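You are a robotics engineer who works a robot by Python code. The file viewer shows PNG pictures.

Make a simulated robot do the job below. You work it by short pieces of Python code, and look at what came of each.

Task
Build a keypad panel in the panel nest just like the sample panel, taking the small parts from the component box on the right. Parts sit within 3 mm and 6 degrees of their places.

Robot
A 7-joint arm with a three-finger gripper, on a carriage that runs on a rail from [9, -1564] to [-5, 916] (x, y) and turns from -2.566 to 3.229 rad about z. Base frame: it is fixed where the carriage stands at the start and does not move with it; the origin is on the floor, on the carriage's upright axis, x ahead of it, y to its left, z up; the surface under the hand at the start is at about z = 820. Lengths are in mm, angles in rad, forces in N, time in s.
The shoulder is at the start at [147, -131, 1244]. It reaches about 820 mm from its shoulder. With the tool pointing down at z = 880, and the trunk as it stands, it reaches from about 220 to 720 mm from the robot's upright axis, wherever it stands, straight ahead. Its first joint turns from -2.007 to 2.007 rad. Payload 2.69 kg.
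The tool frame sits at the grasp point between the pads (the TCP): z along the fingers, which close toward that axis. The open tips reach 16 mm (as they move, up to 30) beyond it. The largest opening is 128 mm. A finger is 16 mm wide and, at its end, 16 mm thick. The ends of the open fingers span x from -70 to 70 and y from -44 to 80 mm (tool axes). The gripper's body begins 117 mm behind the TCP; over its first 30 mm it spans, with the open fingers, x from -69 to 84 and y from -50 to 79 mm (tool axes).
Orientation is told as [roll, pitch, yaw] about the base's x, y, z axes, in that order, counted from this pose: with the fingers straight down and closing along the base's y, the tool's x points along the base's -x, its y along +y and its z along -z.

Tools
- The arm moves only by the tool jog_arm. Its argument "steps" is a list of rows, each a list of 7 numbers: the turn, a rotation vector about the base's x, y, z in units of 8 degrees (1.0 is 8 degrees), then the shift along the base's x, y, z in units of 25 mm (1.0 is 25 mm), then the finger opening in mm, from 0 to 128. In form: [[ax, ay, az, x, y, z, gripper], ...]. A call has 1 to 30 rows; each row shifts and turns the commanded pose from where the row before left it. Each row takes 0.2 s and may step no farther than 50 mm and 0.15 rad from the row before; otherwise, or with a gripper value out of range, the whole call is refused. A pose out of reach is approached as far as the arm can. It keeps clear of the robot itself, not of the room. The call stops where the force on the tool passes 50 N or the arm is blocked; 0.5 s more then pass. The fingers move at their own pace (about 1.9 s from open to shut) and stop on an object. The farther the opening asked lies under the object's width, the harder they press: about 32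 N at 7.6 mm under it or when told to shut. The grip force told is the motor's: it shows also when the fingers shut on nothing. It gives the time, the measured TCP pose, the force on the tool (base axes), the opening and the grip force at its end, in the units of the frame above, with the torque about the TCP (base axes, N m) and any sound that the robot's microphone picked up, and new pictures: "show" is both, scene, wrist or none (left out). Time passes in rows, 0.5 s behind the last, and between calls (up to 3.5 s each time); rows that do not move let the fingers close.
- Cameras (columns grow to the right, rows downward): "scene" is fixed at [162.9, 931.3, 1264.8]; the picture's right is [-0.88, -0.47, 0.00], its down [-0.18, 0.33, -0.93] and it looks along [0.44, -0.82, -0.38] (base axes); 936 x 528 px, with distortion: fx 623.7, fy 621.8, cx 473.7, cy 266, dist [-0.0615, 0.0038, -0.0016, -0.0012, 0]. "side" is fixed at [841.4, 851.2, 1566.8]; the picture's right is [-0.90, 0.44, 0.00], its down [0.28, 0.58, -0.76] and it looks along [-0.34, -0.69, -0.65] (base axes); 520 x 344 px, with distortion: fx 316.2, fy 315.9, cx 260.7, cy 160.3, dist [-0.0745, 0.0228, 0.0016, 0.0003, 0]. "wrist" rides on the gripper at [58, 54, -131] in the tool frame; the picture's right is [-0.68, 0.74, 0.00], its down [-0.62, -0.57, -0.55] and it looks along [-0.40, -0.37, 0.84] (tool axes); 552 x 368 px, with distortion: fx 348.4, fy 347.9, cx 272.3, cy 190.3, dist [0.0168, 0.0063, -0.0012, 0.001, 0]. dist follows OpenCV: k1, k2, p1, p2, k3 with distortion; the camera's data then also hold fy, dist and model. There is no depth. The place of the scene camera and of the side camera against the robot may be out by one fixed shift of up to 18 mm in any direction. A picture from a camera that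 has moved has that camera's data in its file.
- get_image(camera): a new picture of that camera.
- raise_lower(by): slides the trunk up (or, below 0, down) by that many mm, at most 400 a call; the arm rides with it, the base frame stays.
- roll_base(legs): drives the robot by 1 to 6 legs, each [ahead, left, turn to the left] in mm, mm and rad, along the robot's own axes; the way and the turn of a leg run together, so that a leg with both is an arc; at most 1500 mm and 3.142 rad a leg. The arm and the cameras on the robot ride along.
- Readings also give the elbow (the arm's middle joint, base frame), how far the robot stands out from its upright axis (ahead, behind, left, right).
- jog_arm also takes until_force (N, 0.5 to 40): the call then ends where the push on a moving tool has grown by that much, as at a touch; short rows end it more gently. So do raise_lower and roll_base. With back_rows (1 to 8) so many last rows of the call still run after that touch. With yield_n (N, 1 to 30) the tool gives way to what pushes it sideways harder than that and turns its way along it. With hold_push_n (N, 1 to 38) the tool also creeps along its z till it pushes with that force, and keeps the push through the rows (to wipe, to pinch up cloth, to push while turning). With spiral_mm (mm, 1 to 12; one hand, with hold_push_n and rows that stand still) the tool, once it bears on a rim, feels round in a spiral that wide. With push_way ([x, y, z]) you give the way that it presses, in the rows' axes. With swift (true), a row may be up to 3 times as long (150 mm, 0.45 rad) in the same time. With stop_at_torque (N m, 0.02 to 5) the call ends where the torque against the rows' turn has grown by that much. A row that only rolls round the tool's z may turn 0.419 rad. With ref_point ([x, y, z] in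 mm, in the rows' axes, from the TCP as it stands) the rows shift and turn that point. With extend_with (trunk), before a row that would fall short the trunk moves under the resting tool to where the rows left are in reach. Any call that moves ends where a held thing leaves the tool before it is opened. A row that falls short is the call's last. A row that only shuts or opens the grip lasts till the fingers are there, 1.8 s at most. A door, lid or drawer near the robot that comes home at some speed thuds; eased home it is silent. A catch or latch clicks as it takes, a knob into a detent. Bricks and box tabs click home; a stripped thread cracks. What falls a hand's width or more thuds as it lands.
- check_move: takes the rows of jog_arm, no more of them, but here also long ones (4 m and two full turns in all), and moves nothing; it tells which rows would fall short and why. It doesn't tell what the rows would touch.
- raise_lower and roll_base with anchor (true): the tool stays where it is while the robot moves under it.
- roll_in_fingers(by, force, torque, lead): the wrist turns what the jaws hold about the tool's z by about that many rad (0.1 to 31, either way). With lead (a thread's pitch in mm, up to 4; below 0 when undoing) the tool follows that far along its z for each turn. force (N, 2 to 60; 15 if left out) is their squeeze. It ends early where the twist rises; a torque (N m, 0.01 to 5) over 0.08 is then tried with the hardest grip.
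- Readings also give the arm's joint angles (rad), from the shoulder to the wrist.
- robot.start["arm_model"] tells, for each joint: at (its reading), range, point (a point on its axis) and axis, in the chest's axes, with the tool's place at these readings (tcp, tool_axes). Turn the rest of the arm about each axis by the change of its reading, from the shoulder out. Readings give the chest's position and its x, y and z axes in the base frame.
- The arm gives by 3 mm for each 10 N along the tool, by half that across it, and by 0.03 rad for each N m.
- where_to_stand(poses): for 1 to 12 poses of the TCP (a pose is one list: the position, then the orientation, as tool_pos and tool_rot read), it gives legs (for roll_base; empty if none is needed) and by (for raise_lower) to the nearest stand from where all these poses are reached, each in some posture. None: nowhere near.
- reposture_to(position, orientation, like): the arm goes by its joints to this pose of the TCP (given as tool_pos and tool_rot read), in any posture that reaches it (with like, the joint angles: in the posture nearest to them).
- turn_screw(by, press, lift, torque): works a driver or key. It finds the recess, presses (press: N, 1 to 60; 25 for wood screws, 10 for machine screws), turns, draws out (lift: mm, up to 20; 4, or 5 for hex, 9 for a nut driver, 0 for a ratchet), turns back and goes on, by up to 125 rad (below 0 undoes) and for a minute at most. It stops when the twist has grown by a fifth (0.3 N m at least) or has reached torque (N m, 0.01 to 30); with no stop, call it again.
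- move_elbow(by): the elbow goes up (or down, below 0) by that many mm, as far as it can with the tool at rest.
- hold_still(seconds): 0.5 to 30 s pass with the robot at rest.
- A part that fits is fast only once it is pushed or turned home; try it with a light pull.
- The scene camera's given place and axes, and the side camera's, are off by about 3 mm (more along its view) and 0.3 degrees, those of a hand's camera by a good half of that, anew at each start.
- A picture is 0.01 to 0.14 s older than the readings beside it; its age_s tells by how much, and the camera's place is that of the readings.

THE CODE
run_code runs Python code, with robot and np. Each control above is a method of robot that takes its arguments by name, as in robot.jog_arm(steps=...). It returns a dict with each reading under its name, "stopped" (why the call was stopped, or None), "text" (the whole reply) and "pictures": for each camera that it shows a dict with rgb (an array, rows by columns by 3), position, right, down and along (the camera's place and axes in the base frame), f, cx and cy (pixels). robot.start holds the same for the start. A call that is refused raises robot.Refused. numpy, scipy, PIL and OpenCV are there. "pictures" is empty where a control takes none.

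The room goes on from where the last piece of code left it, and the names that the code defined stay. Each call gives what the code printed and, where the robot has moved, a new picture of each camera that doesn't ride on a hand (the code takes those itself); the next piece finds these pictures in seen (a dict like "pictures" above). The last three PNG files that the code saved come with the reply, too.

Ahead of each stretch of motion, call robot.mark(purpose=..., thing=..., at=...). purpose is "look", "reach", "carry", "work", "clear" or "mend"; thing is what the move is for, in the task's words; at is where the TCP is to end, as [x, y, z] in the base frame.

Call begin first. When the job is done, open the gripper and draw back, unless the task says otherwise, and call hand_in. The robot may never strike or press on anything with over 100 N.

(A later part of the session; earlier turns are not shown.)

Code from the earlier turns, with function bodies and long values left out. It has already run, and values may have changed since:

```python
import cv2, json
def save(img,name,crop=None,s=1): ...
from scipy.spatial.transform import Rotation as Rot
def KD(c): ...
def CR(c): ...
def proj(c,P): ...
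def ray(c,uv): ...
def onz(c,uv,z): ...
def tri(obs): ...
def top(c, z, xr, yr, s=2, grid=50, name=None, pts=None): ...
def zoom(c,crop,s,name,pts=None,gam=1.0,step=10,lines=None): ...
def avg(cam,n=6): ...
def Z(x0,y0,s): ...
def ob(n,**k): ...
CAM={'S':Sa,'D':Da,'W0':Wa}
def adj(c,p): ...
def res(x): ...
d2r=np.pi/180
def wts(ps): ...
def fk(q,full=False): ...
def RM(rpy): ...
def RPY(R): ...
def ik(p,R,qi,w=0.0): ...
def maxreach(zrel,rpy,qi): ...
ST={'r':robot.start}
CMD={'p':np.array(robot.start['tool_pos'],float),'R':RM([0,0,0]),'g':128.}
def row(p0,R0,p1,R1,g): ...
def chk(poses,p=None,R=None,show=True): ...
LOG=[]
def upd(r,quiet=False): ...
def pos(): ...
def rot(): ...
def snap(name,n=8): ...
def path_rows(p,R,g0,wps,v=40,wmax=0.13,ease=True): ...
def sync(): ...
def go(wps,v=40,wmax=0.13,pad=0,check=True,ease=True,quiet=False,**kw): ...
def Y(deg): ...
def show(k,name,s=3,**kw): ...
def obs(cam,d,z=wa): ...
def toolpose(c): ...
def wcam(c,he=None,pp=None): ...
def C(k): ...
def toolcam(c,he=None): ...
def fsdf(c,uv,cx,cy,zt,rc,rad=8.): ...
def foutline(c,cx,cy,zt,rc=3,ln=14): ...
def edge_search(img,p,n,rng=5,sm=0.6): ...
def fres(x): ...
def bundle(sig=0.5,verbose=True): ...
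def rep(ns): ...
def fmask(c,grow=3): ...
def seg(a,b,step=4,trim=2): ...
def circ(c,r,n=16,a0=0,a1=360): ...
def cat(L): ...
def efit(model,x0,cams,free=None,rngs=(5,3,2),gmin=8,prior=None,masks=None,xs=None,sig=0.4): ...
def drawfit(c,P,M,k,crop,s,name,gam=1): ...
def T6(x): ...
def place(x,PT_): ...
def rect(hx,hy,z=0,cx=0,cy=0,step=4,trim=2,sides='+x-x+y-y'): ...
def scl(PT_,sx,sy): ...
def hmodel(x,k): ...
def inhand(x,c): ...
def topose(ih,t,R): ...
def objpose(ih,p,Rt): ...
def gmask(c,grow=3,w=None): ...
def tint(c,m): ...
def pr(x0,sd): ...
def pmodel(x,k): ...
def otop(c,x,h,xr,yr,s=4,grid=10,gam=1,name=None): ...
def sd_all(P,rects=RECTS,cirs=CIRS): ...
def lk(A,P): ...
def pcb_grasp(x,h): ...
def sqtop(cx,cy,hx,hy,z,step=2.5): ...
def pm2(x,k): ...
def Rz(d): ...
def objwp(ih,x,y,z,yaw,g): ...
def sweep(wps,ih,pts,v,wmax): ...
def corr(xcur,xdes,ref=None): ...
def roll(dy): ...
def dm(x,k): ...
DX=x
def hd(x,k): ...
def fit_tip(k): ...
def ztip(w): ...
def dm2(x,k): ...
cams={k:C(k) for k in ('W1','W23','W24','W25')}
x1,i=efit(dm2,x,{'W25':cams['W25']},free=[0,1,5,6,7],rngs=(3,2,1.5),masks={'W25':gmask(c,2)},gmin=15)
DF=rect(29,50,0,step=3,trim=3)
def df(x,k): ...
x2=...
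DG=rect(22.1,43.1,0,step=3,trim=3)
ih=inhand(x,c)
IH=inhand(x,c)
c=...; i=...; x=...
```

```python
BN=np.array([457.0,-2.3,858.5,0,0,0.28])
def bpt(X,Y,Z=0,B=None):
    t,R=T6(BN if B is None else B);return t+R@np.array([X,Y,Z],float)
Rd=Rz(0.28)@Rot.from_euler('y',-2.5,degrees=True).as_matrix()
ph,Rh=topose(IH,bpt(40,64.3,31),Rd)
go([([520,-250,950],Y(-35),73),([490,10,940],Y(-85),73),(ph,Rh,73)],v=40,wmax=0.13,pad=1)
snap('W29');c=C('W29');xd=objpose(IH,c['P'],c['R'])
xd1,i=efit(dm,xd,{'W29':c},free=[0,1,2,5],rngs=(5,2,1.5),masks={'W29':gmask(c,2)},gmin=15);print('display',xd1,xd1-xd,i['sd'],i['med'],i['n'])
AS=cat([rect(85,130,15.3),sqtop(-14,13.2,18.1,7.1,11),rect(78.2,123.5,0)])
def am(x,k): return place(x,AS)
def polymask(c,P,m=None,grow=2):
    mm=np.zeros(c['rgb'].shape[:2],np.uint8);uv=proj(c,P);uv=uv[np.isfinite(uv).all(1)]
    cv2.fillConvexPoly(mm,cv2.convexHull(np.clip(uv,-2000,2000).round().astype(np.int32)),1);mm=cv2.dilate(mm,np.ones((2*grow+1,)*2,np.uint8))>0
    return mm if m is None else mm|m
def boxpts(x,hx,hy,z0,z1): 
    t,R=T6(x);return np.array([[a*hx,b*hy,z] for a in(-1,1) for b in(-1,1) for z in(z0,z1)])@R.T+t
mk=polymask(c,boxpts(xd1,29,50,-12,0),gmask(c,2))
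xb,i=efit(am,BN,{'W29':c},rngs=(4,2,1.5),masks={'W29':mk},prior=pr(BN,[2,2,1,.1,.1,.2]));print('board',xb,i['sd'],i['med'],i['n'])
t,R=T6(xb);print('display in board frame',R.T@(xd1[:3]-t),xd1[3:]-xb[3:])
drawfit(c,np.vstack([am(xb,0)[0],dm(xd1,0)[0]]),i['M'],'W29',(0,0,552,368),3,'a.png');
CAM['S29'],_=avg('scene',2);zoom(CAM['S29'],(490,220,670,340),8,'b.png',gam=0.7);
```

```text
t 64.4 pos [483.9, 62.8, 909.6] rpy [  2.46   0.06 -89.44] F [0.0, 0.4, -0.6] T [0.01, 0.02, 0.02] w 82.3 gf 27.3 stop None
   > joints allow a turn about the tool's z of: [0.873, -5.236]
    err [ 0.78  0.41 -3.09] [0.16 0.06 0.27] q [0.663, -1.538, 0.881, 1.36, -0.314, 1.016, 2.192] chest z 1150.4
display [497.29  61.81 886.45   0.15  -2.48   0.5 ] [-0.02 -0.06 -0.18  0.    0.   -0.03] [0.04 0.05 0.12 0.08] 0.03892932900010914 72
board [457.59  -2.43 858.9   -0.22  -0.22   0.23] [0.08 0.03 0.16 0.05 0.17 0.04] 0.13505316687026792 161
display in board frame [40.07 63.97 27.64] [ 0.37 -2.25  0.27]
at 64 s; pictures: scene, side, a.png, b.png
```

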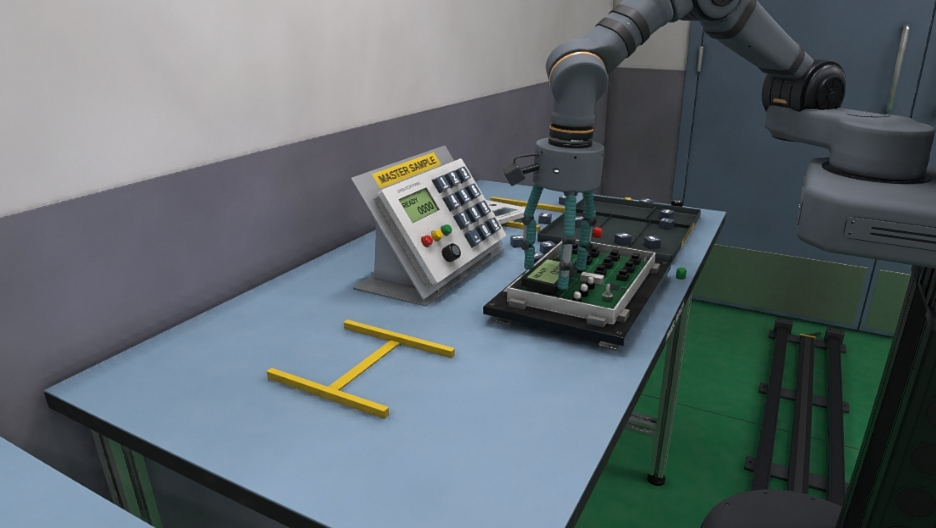

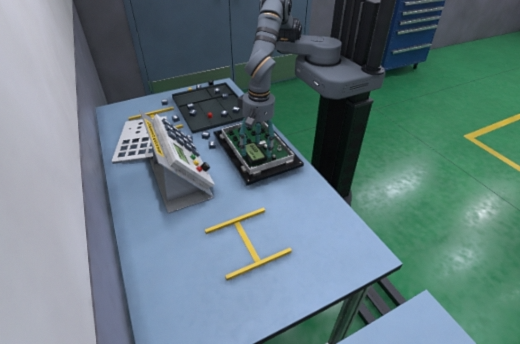

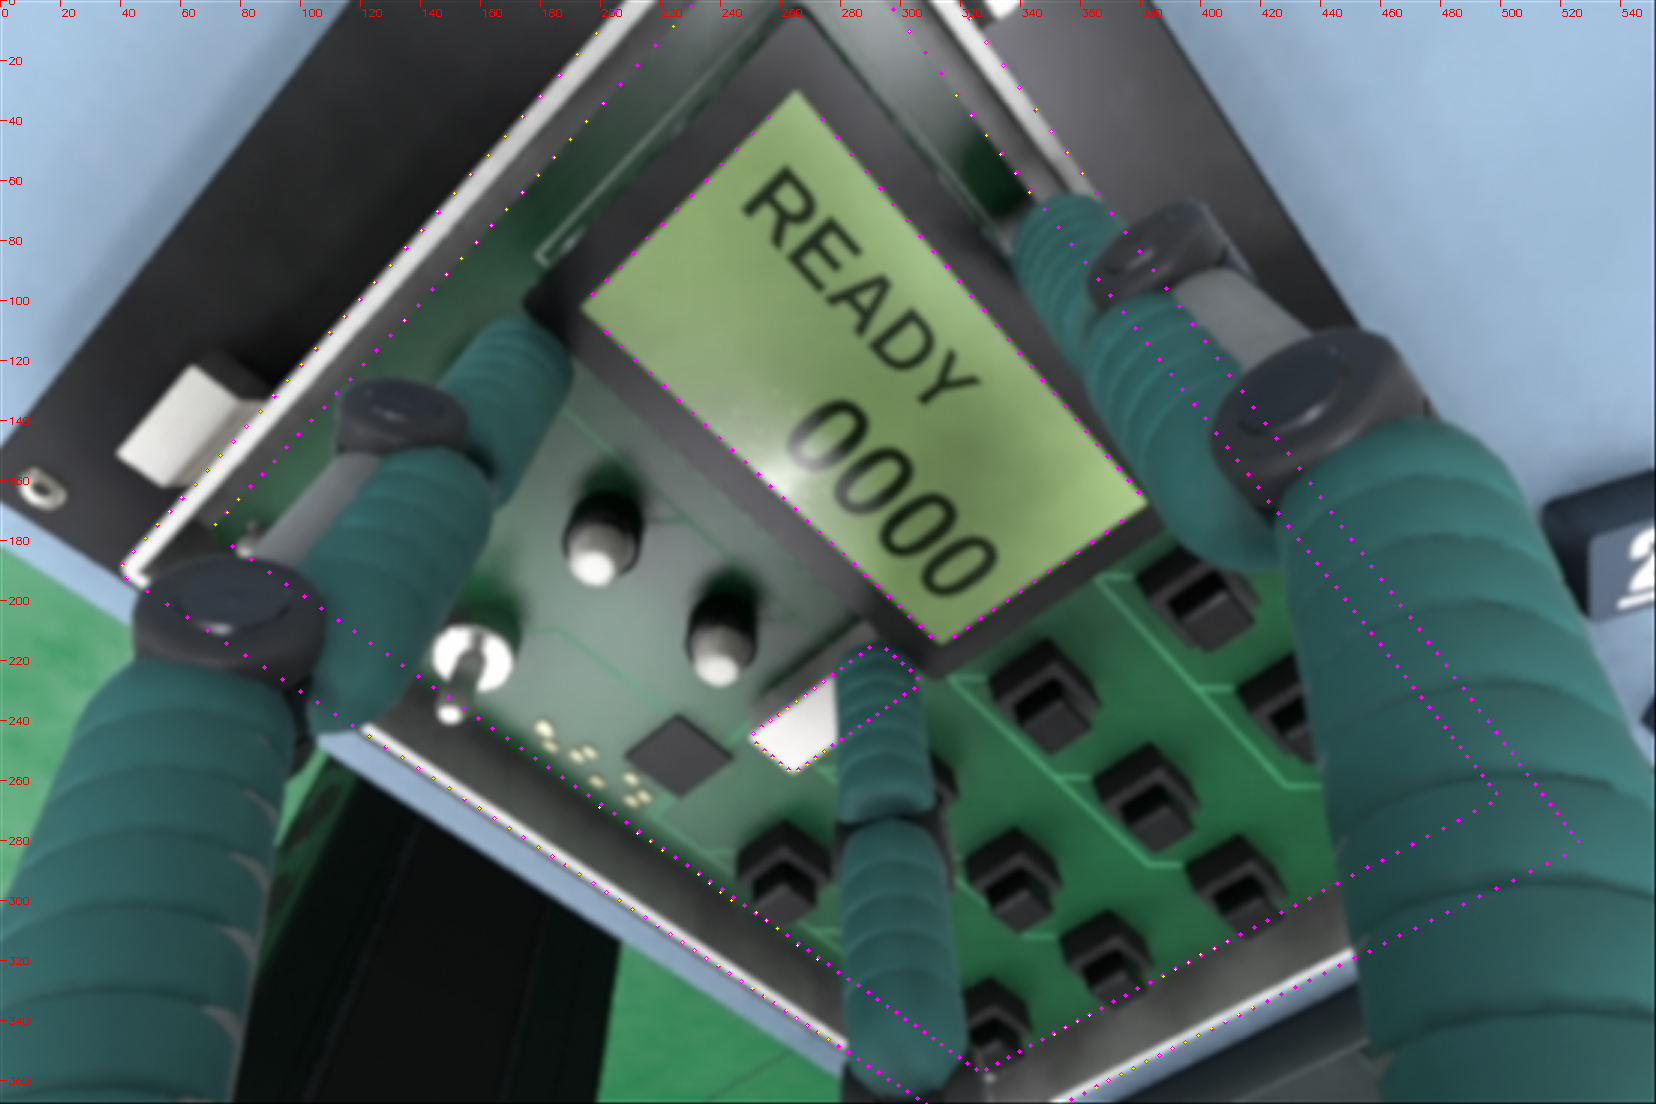

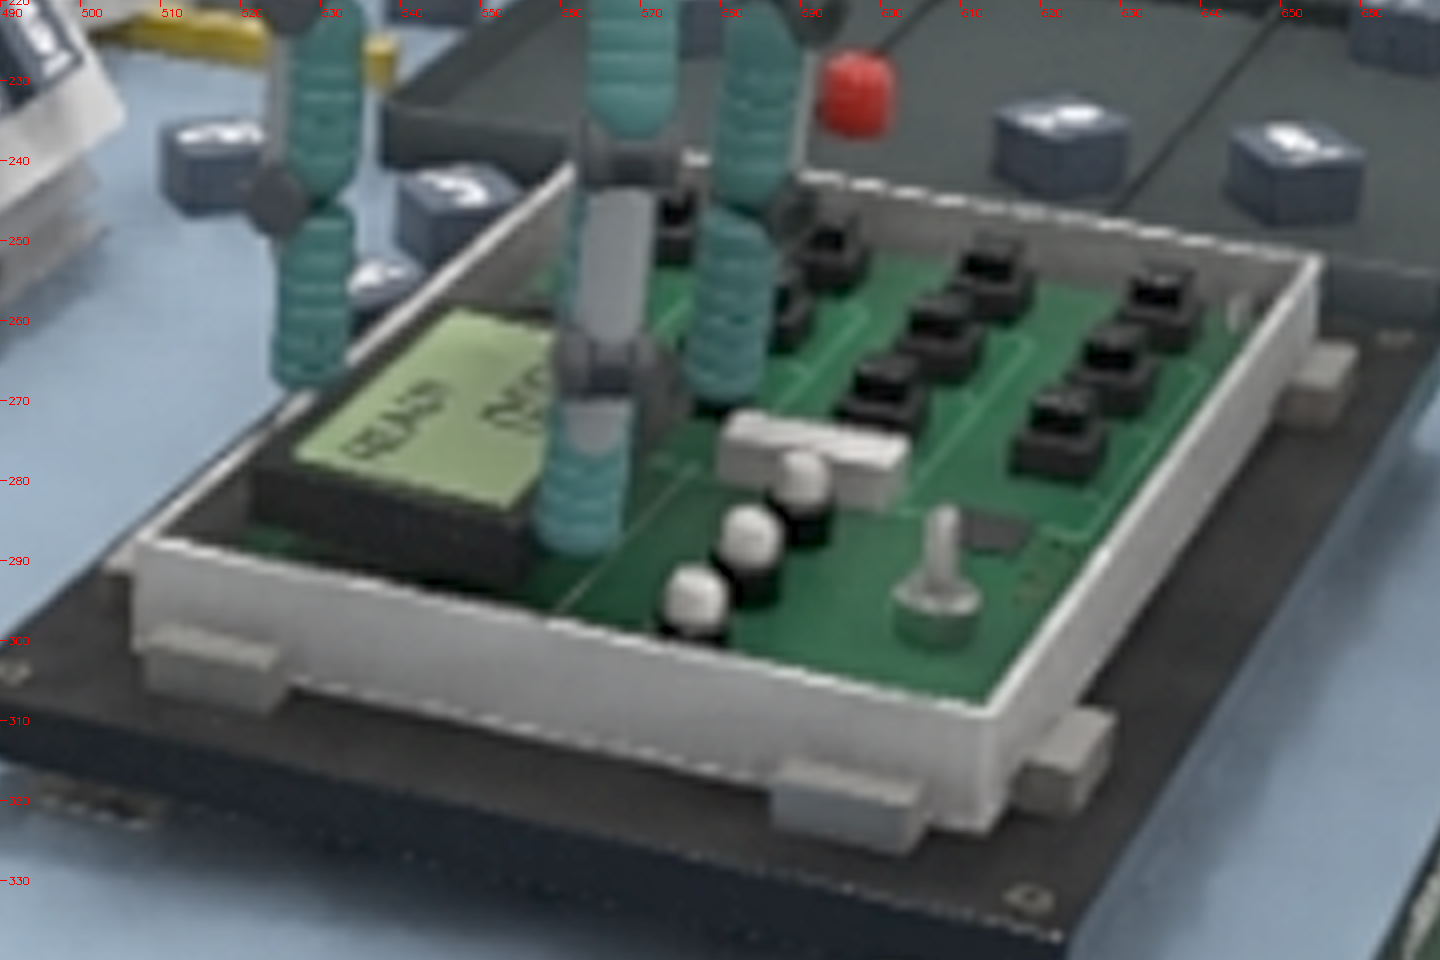

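```python
def measure_disp(k,name='a.png',held=True,x0=None):
    snap(k);c=C(k);xd=objpose(IH,c['P'],c['R']) if x0 is None else x0
    xd1,i=efit(dm,xd,{k:c},rngs=(6,3,1.5),masks={k:gmask(c,2)},gmin=15,prior=pr(xd,[3,3,3,2,2,2]));print('display',xd1,xd1-xd,i['sd'],i['med'],i['n'])
    mk=polymask(c,boxpts(xd1,29,50,-12,0),gmask(c,2))
    xb,i=efit(am,BN,{k:c},rngs=(4,2,1.5),masks={k:mk},prior=pr(BN,[2,2,1,.1,.1,.2]));print('board',xb,i['sd'],i['med'],i['n'])
    t,R=T6(xb);print('display in board frame',R.T@(xd1[:3]-t),xd1[3:]-xb[3:])
    drawfit(c,np.vstack([am(xb,0)[0],dm(xd1,0)[0]]),i['M'],k,(0,0,552,368),2.5,name)
    return xd1,xb
R=Rot.from_rotvec([-0.15*d2r,0,-0.25*d2r]).as_matrix()@CMD['R']
p=CMD['p']+[-0.55,0.3,0]
go([(p+[0,0,-3],R,73),(p+[0,0,-15],R,73)],v=2,until_force=3,ease=False)
xd,xb=measure_disp('W30')
CAM['S30'],_=avg('scene',2);zoom(CAM['S30'],(490,220,670,340),8,'b.png',gam=0.7);
```

```text
t 66.4 pos [483.1, 61.7, 900.7] rpy [  2.69  -0.4  -89.95] F [0.1, 0.2, -0.4] T [0.03, 0.02, -0.03] w 82.3 gf 27.4 stop stopped in row 7: the force on the tool changed by as much as was asked; the commanded pose now lies on the row's line, as far along as the tool got
   > joints allow a turn about the tool's z of: [0.873, -5.236]
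   > stopped in row 7: the force on the tool changed by as much as was asked; the commanded pose now lies on the row's line, as far along as the tool got
display [496.28  61.11 877.66  -0.25  -2.59   0.06] [-0.03 -0.07 -0.23 -0.05  0.07 -0.03] [0.05 0.06 0.27 0.26 0.39 0.09] 0.0392270904911441 78
board [457.48  -2.9  859.25   0.38  -0.16   0.27] [0.08 0.03 0.15 0.07 0.17 0.05] 0.14283861378042048 104
display in board frame [39.15 63.95 17.88] [-0.63 -2.42 -0.2 ]
at 66 s; pictures: scene, side, a.png, b.png
```

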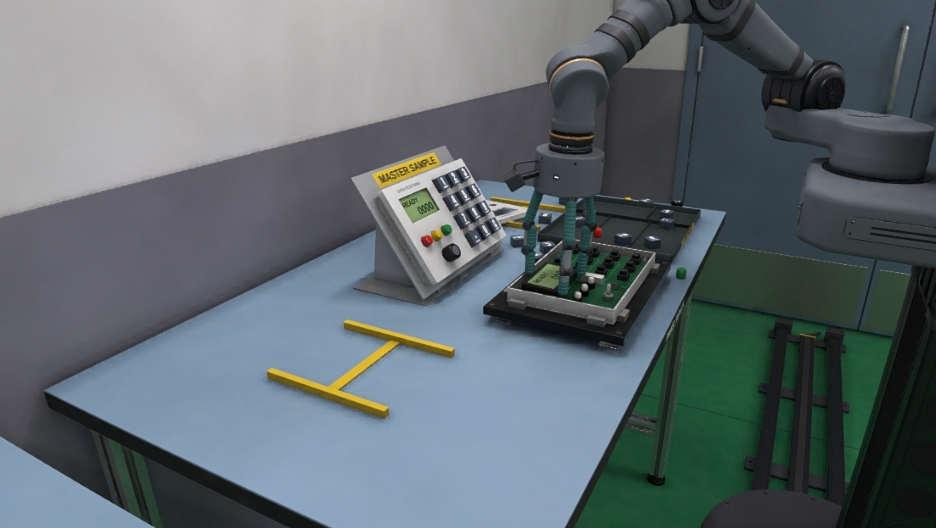

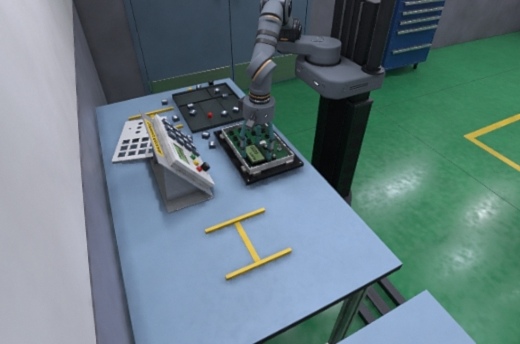

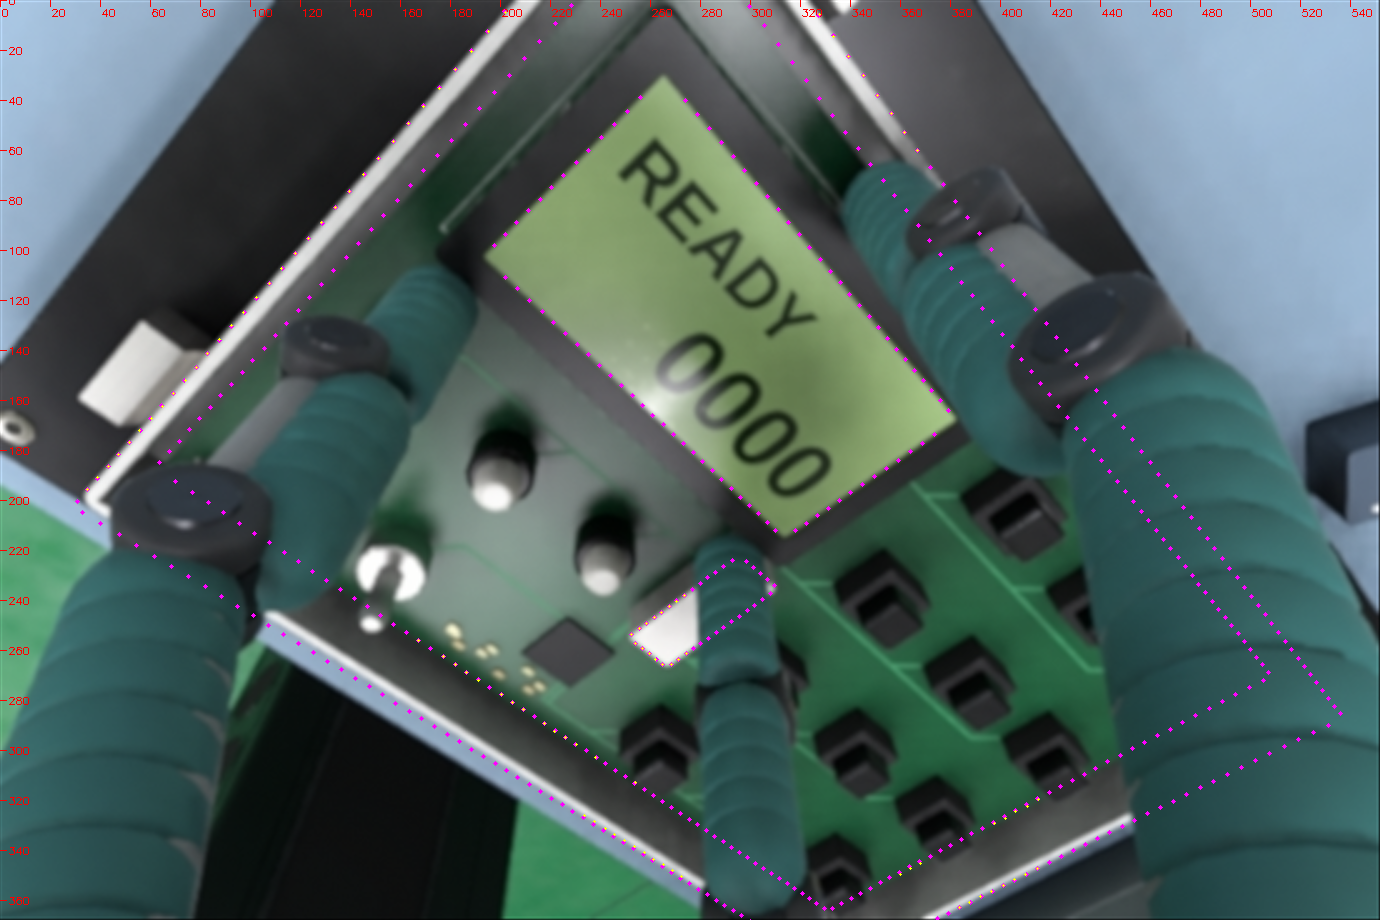

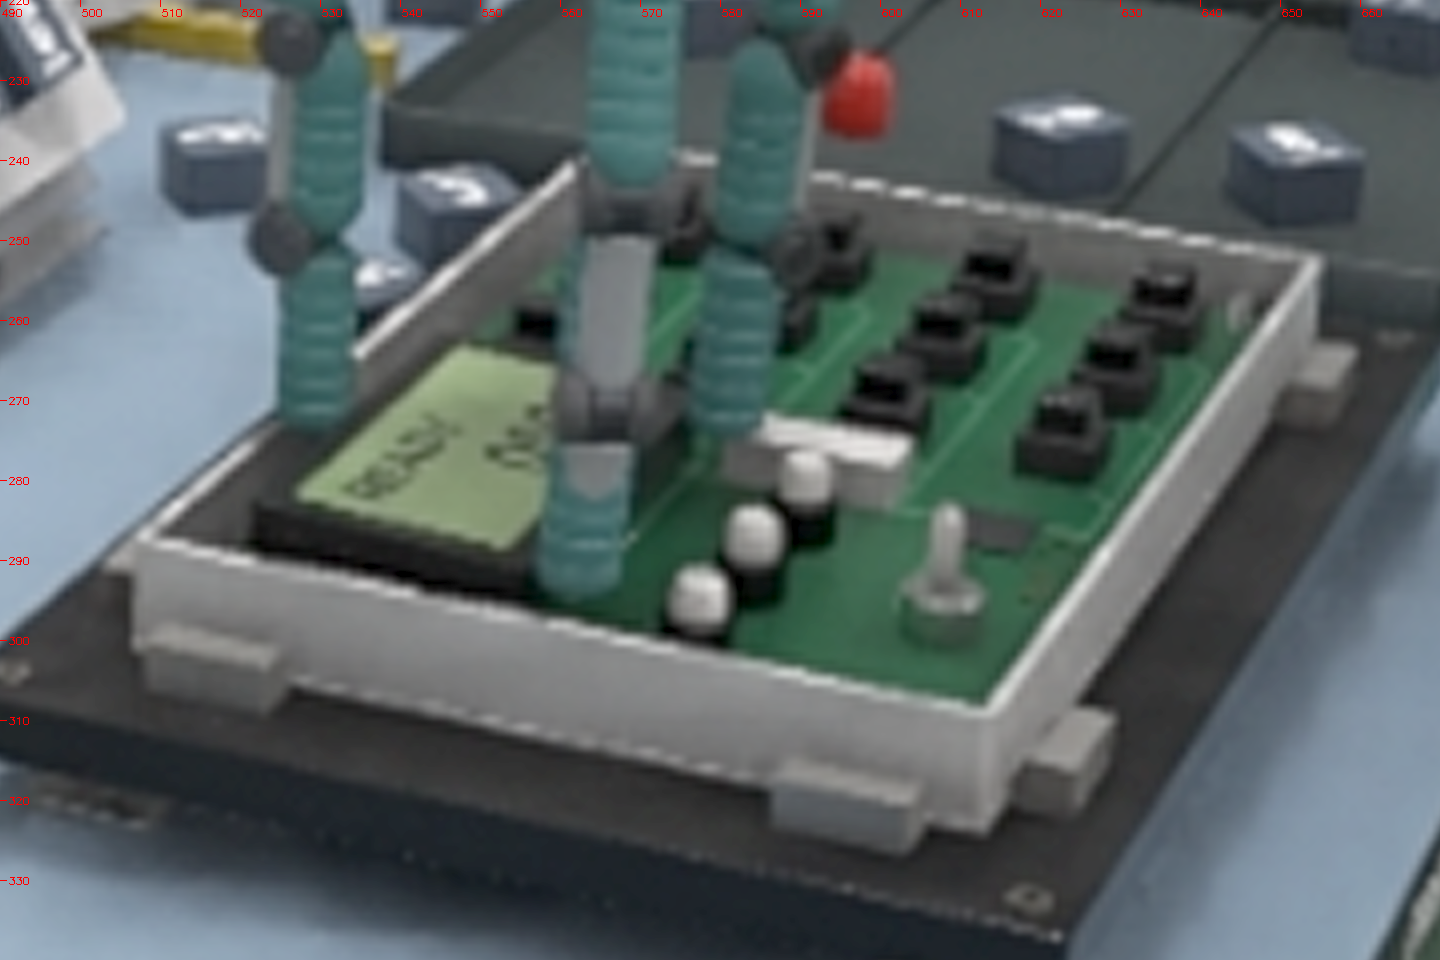

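```python
go([(CMD['p']+[0,0,0.3],None,91)],check=False,quiet=True,pad=1)
go([(CMD['p']+[4,0,12],Y(-89.72),91)],v=8,quiet=True)
xd2,xb=measure_disp('W31',x0=np.r_[xd[:2],xd[2]-2,0,0,0.2])
CAM['S31'],_=avg('scene',2);zoom(CAM['S31'],(490,220,670,340),8,'b.png',gam=0.7);print(ST['r']['text'][-300:])
```

```text
display [496.44  61.92 878.12  -0.23  -2.23   0.06] [ 0.16  0.81  2.47 -0.23 -2.23 -0.14] [0.08 0.07 0.34 0.32 0.41 0.1 ] 0.04924310129943678 86
board [457.87  -2.32 859.9    0.19  -3.07   0.14] [0.09 0.04 0.21 0.07 0.15 0.05] 0.1540482268292168 137
display in board frame [39.65 64.2  15.9 ] [-0.43  0.84 -0.08]
 allow a turn about the tool's z of: [0.873, -5.061]
trunk travel left (down, up): [-768.0, 222.0]
robot x, y, heading: [-0.5, -186.4, 0.005]
stands out: [566.0, 219.0, 1313.0, 1589.0]
chest position: [0.9, -186.2, 1150.4]
chest axes: [[1.0, 0.0004, 0.0], [-0.0004, 1.0, 0.0001], [0.0, -0.0001, 1.0]]
at 68 s; pictures: scene, side, a.png, b.png
```

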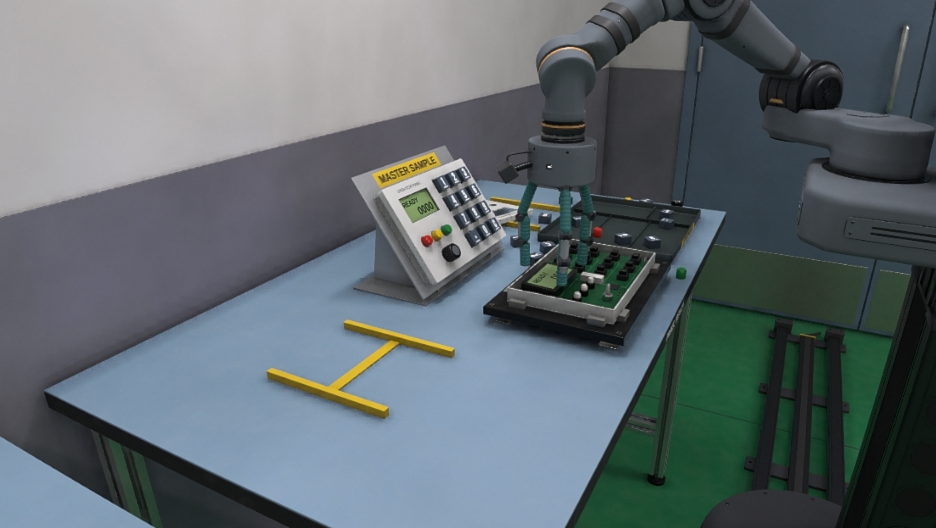

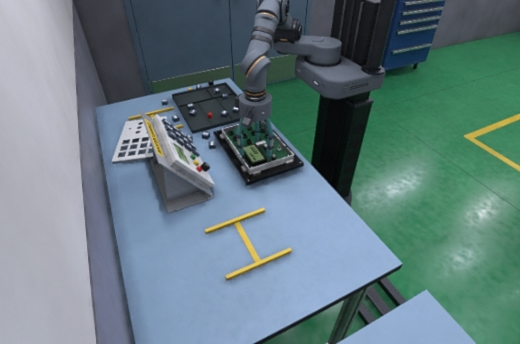

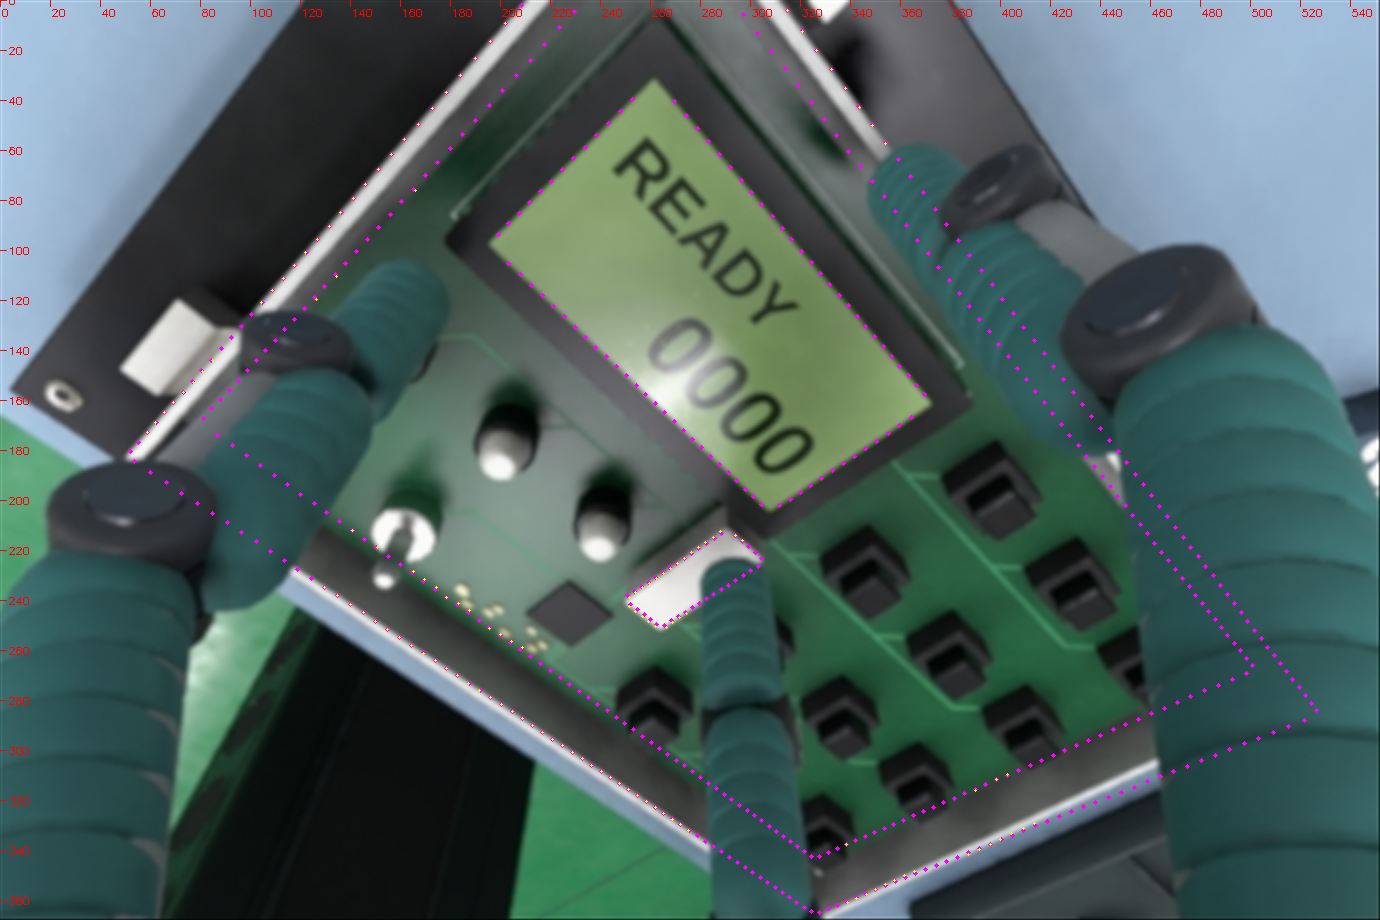

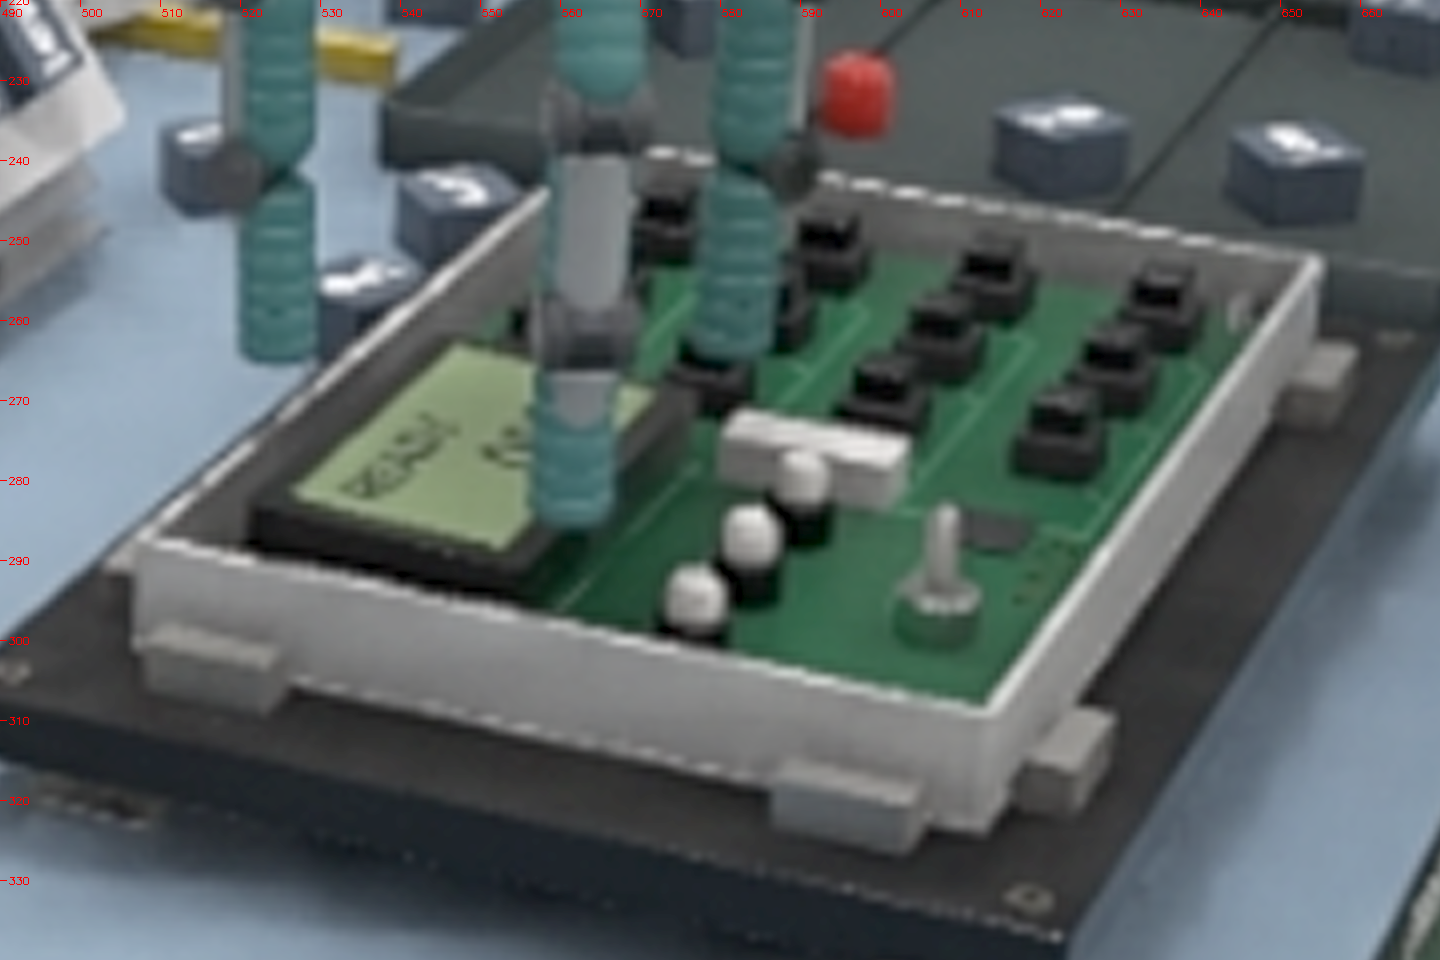

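```python
robot.mark(purpose='work',thing='display',at=[496.8,62,901])
sync()
go([([496.8,62,914],Y(-89.72),24)],v=10,quiet=True,pad=3)
print(pos(),ST['r']['width'])
go([([496.8,62,892],Y(-89.72),24)],v=2.5,until_force=25,ease=False)
snap('W32');c=C('W32');print('tips z',c['P'][2]-ztip(24))
x0=np.r_[496.6,62,c['P'][2]-ztip(24),0,0,0.2]
xd1,i=efit(dm,x0,{'W32':c},rngs=(6,3,1.5),masks={'W32':gmask(c,2)},gmin=15,prior=pr(x0,[3,3,3,2,2,2]));print('display',xd1,i['sd'],i['med'],i['n'])
drawfit(c,dm(xd1,0)[0],i['M'],'W32',(0,0,552,368),2,'a.png')
CAM['S32'],_=avg('scene',2);zoom(CAM['S32'],(490,220,670,340),8,'b.png',gam=0.7);
```

```text
[494.3  62.1 913.6] 23.7
t 71.4 pos [495.9, 61.2, 902.0] rpy [  0.23   0.17 -89.9 ] F [-1.3, -1.5, 21.7] T [-0.17, 0.13, 0.01] w 23.7 gf 0.1 stop None
   > joints allow a turn about the tool's z of: [0.873, -5.061]
   > heard: snap
    err [-0.9 -0.8 10. ] [ 0.17 -0.23 -0.18] q [0.602, -1.433, 0.927, 1.304, -0.286, 1.063, 2.115] chest z 1151.2
tips z 872.194131516665
display [497.07  61.71 872.85   0.07  -0.12   0.04] [0.4  0.14 1.52 0.7  1.59 0.21] 0.03336563073292325 38
at 71 s; pictures: scene, side, a.png, b.png
```

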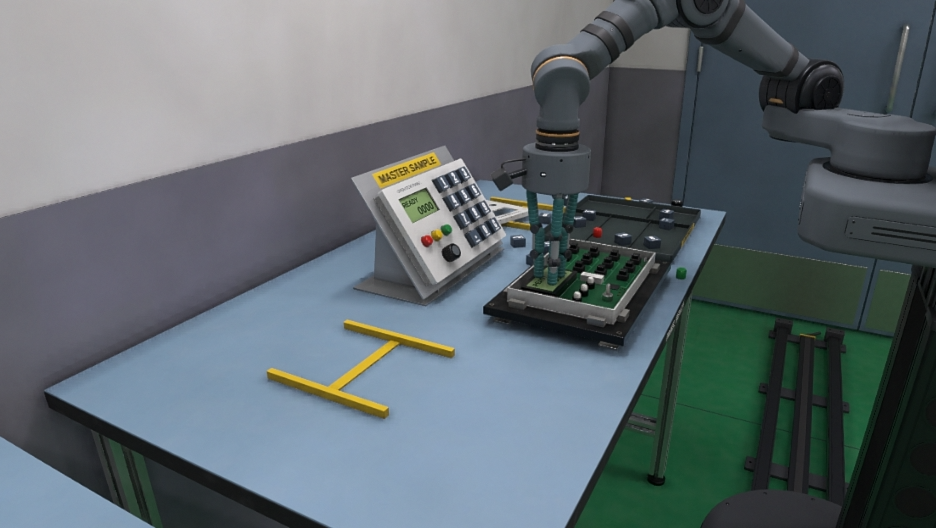

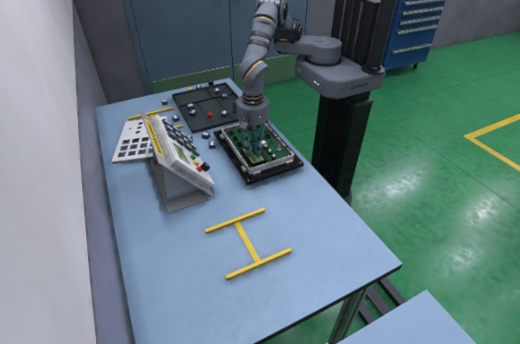

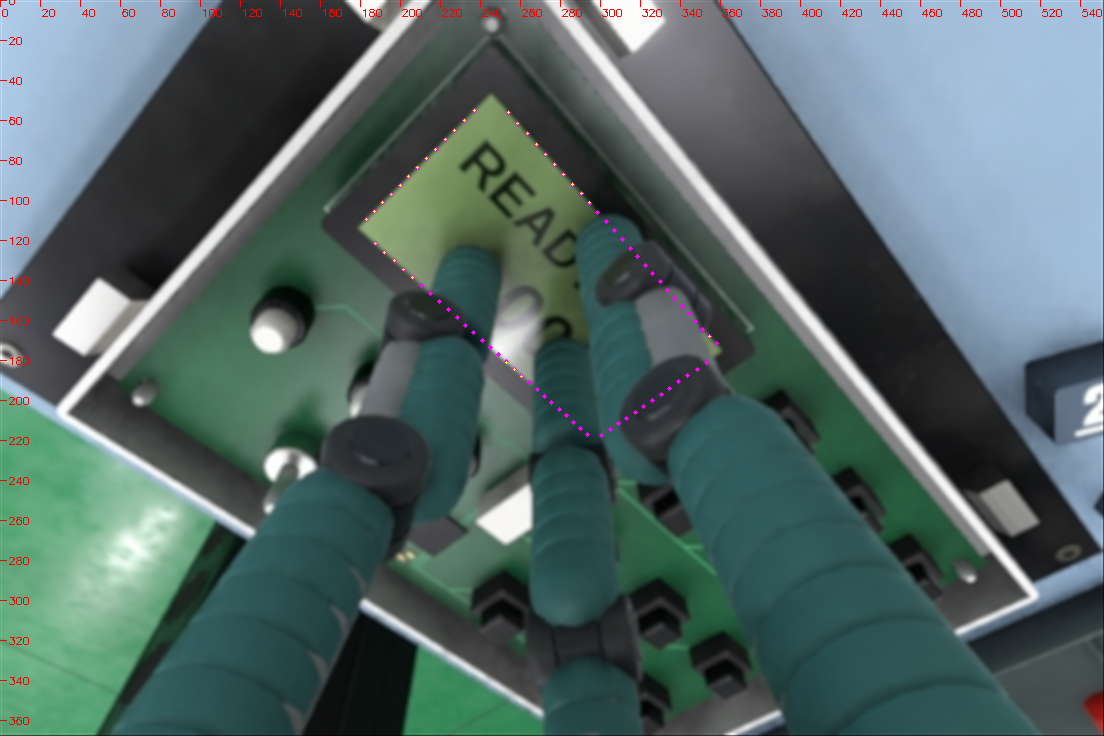

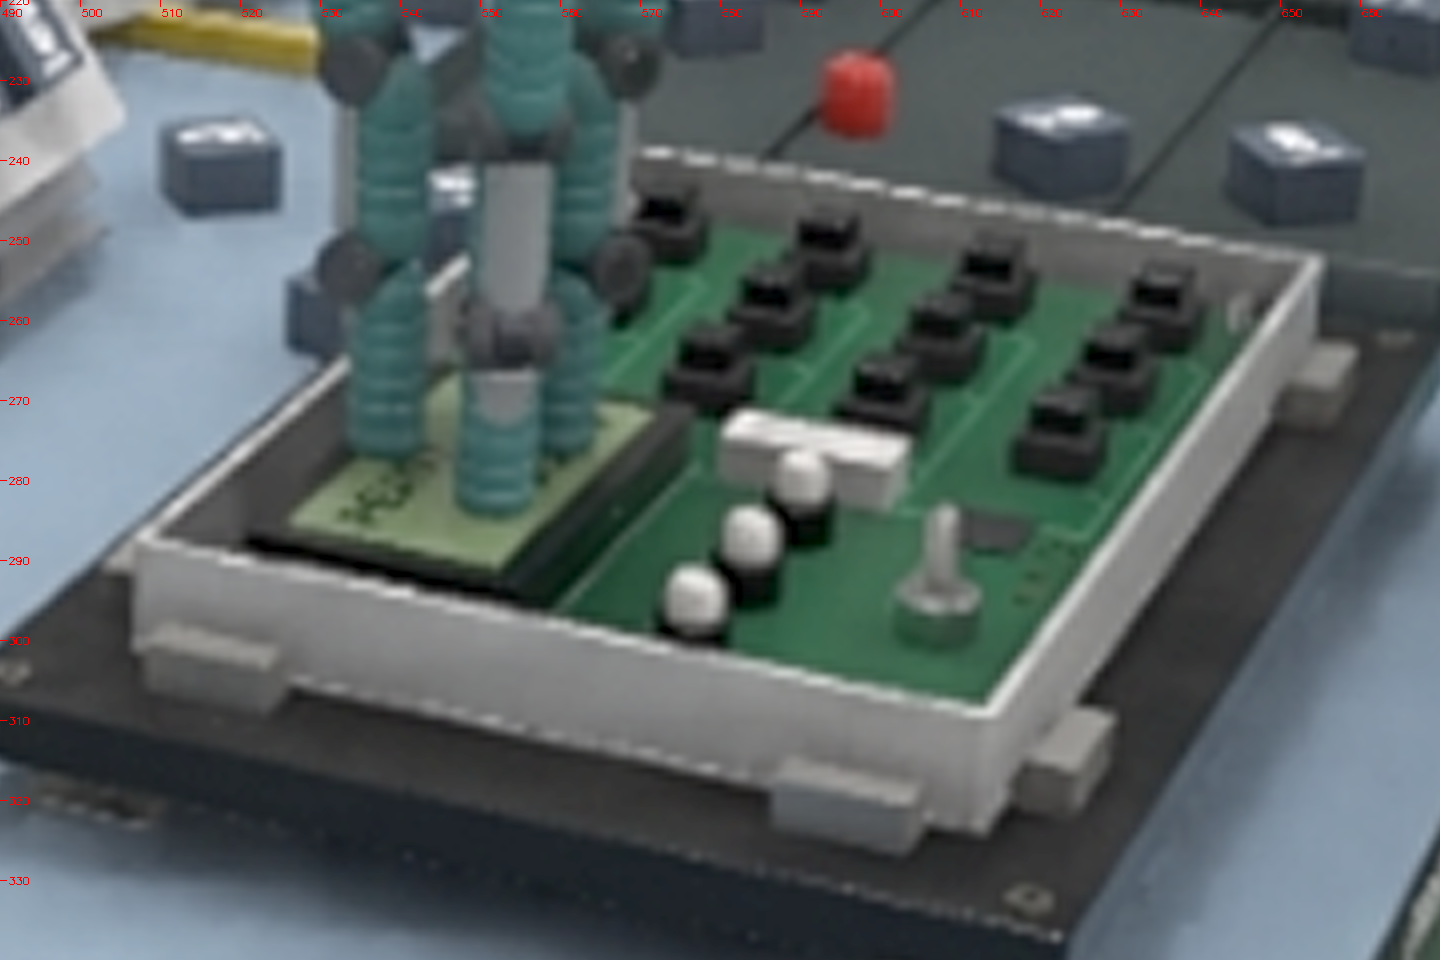

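```python
print([(l['clock'],[s for s in l['text'].split('\n') if 'heard' in s]) for l in LOG if 'heard' in l['text']])
robot.mark(purpose='clear',thing='display',at=[505,40,960])
go([([496.8,62,920],None,24),([510,35,962],Y(-92),70)],v=25,quiet=True);sync()
snap('W33');show('W33','a.png',2)
robot.mark(purpose='reach',thing='faceplate',at=[738,-296,865])
roll(-112);sync()
go([([590,-240,965],Y(-102),70),([715,-290,945],RM([0,0,-109*d2r]),70)],v=42,pad=1)
snap('W34');show('W34','b.png',3)
```

```text
[(71.4, ['heard: snap'])]
t 74.4 pos [512.0, -77.0, 963.2] rpy [ -0.11   0.11 -91.9 ] F [-0.3, 0.1, -0.3] T [0.02, -0.01, -0.02] w 70.1 gf 0.1 stop None
[-0.5, -300.4, -0.004] [1.8, -301.0, 1150.8]
t 76.7 pos [714.7, -289.7, 942.9] rpy [  -0.06   -0.17 -109.03] F [-0.2, 0.4, -0.7] T [0.01, 0.0, -0.03] w 70.1 gf 0.0 stop None
   > joints allow a turn about the tool's z of: [1.396, -4.538]
    err [-0.3  0.3 -2.1] [-0.14  0.11 -0.03] q [0.305, -0.417, 1.121, 0.691, -0.471, 1.588, 1.546] chest z 1150.8
at 77 s; pictures: scene, side, a.png, b.png
```

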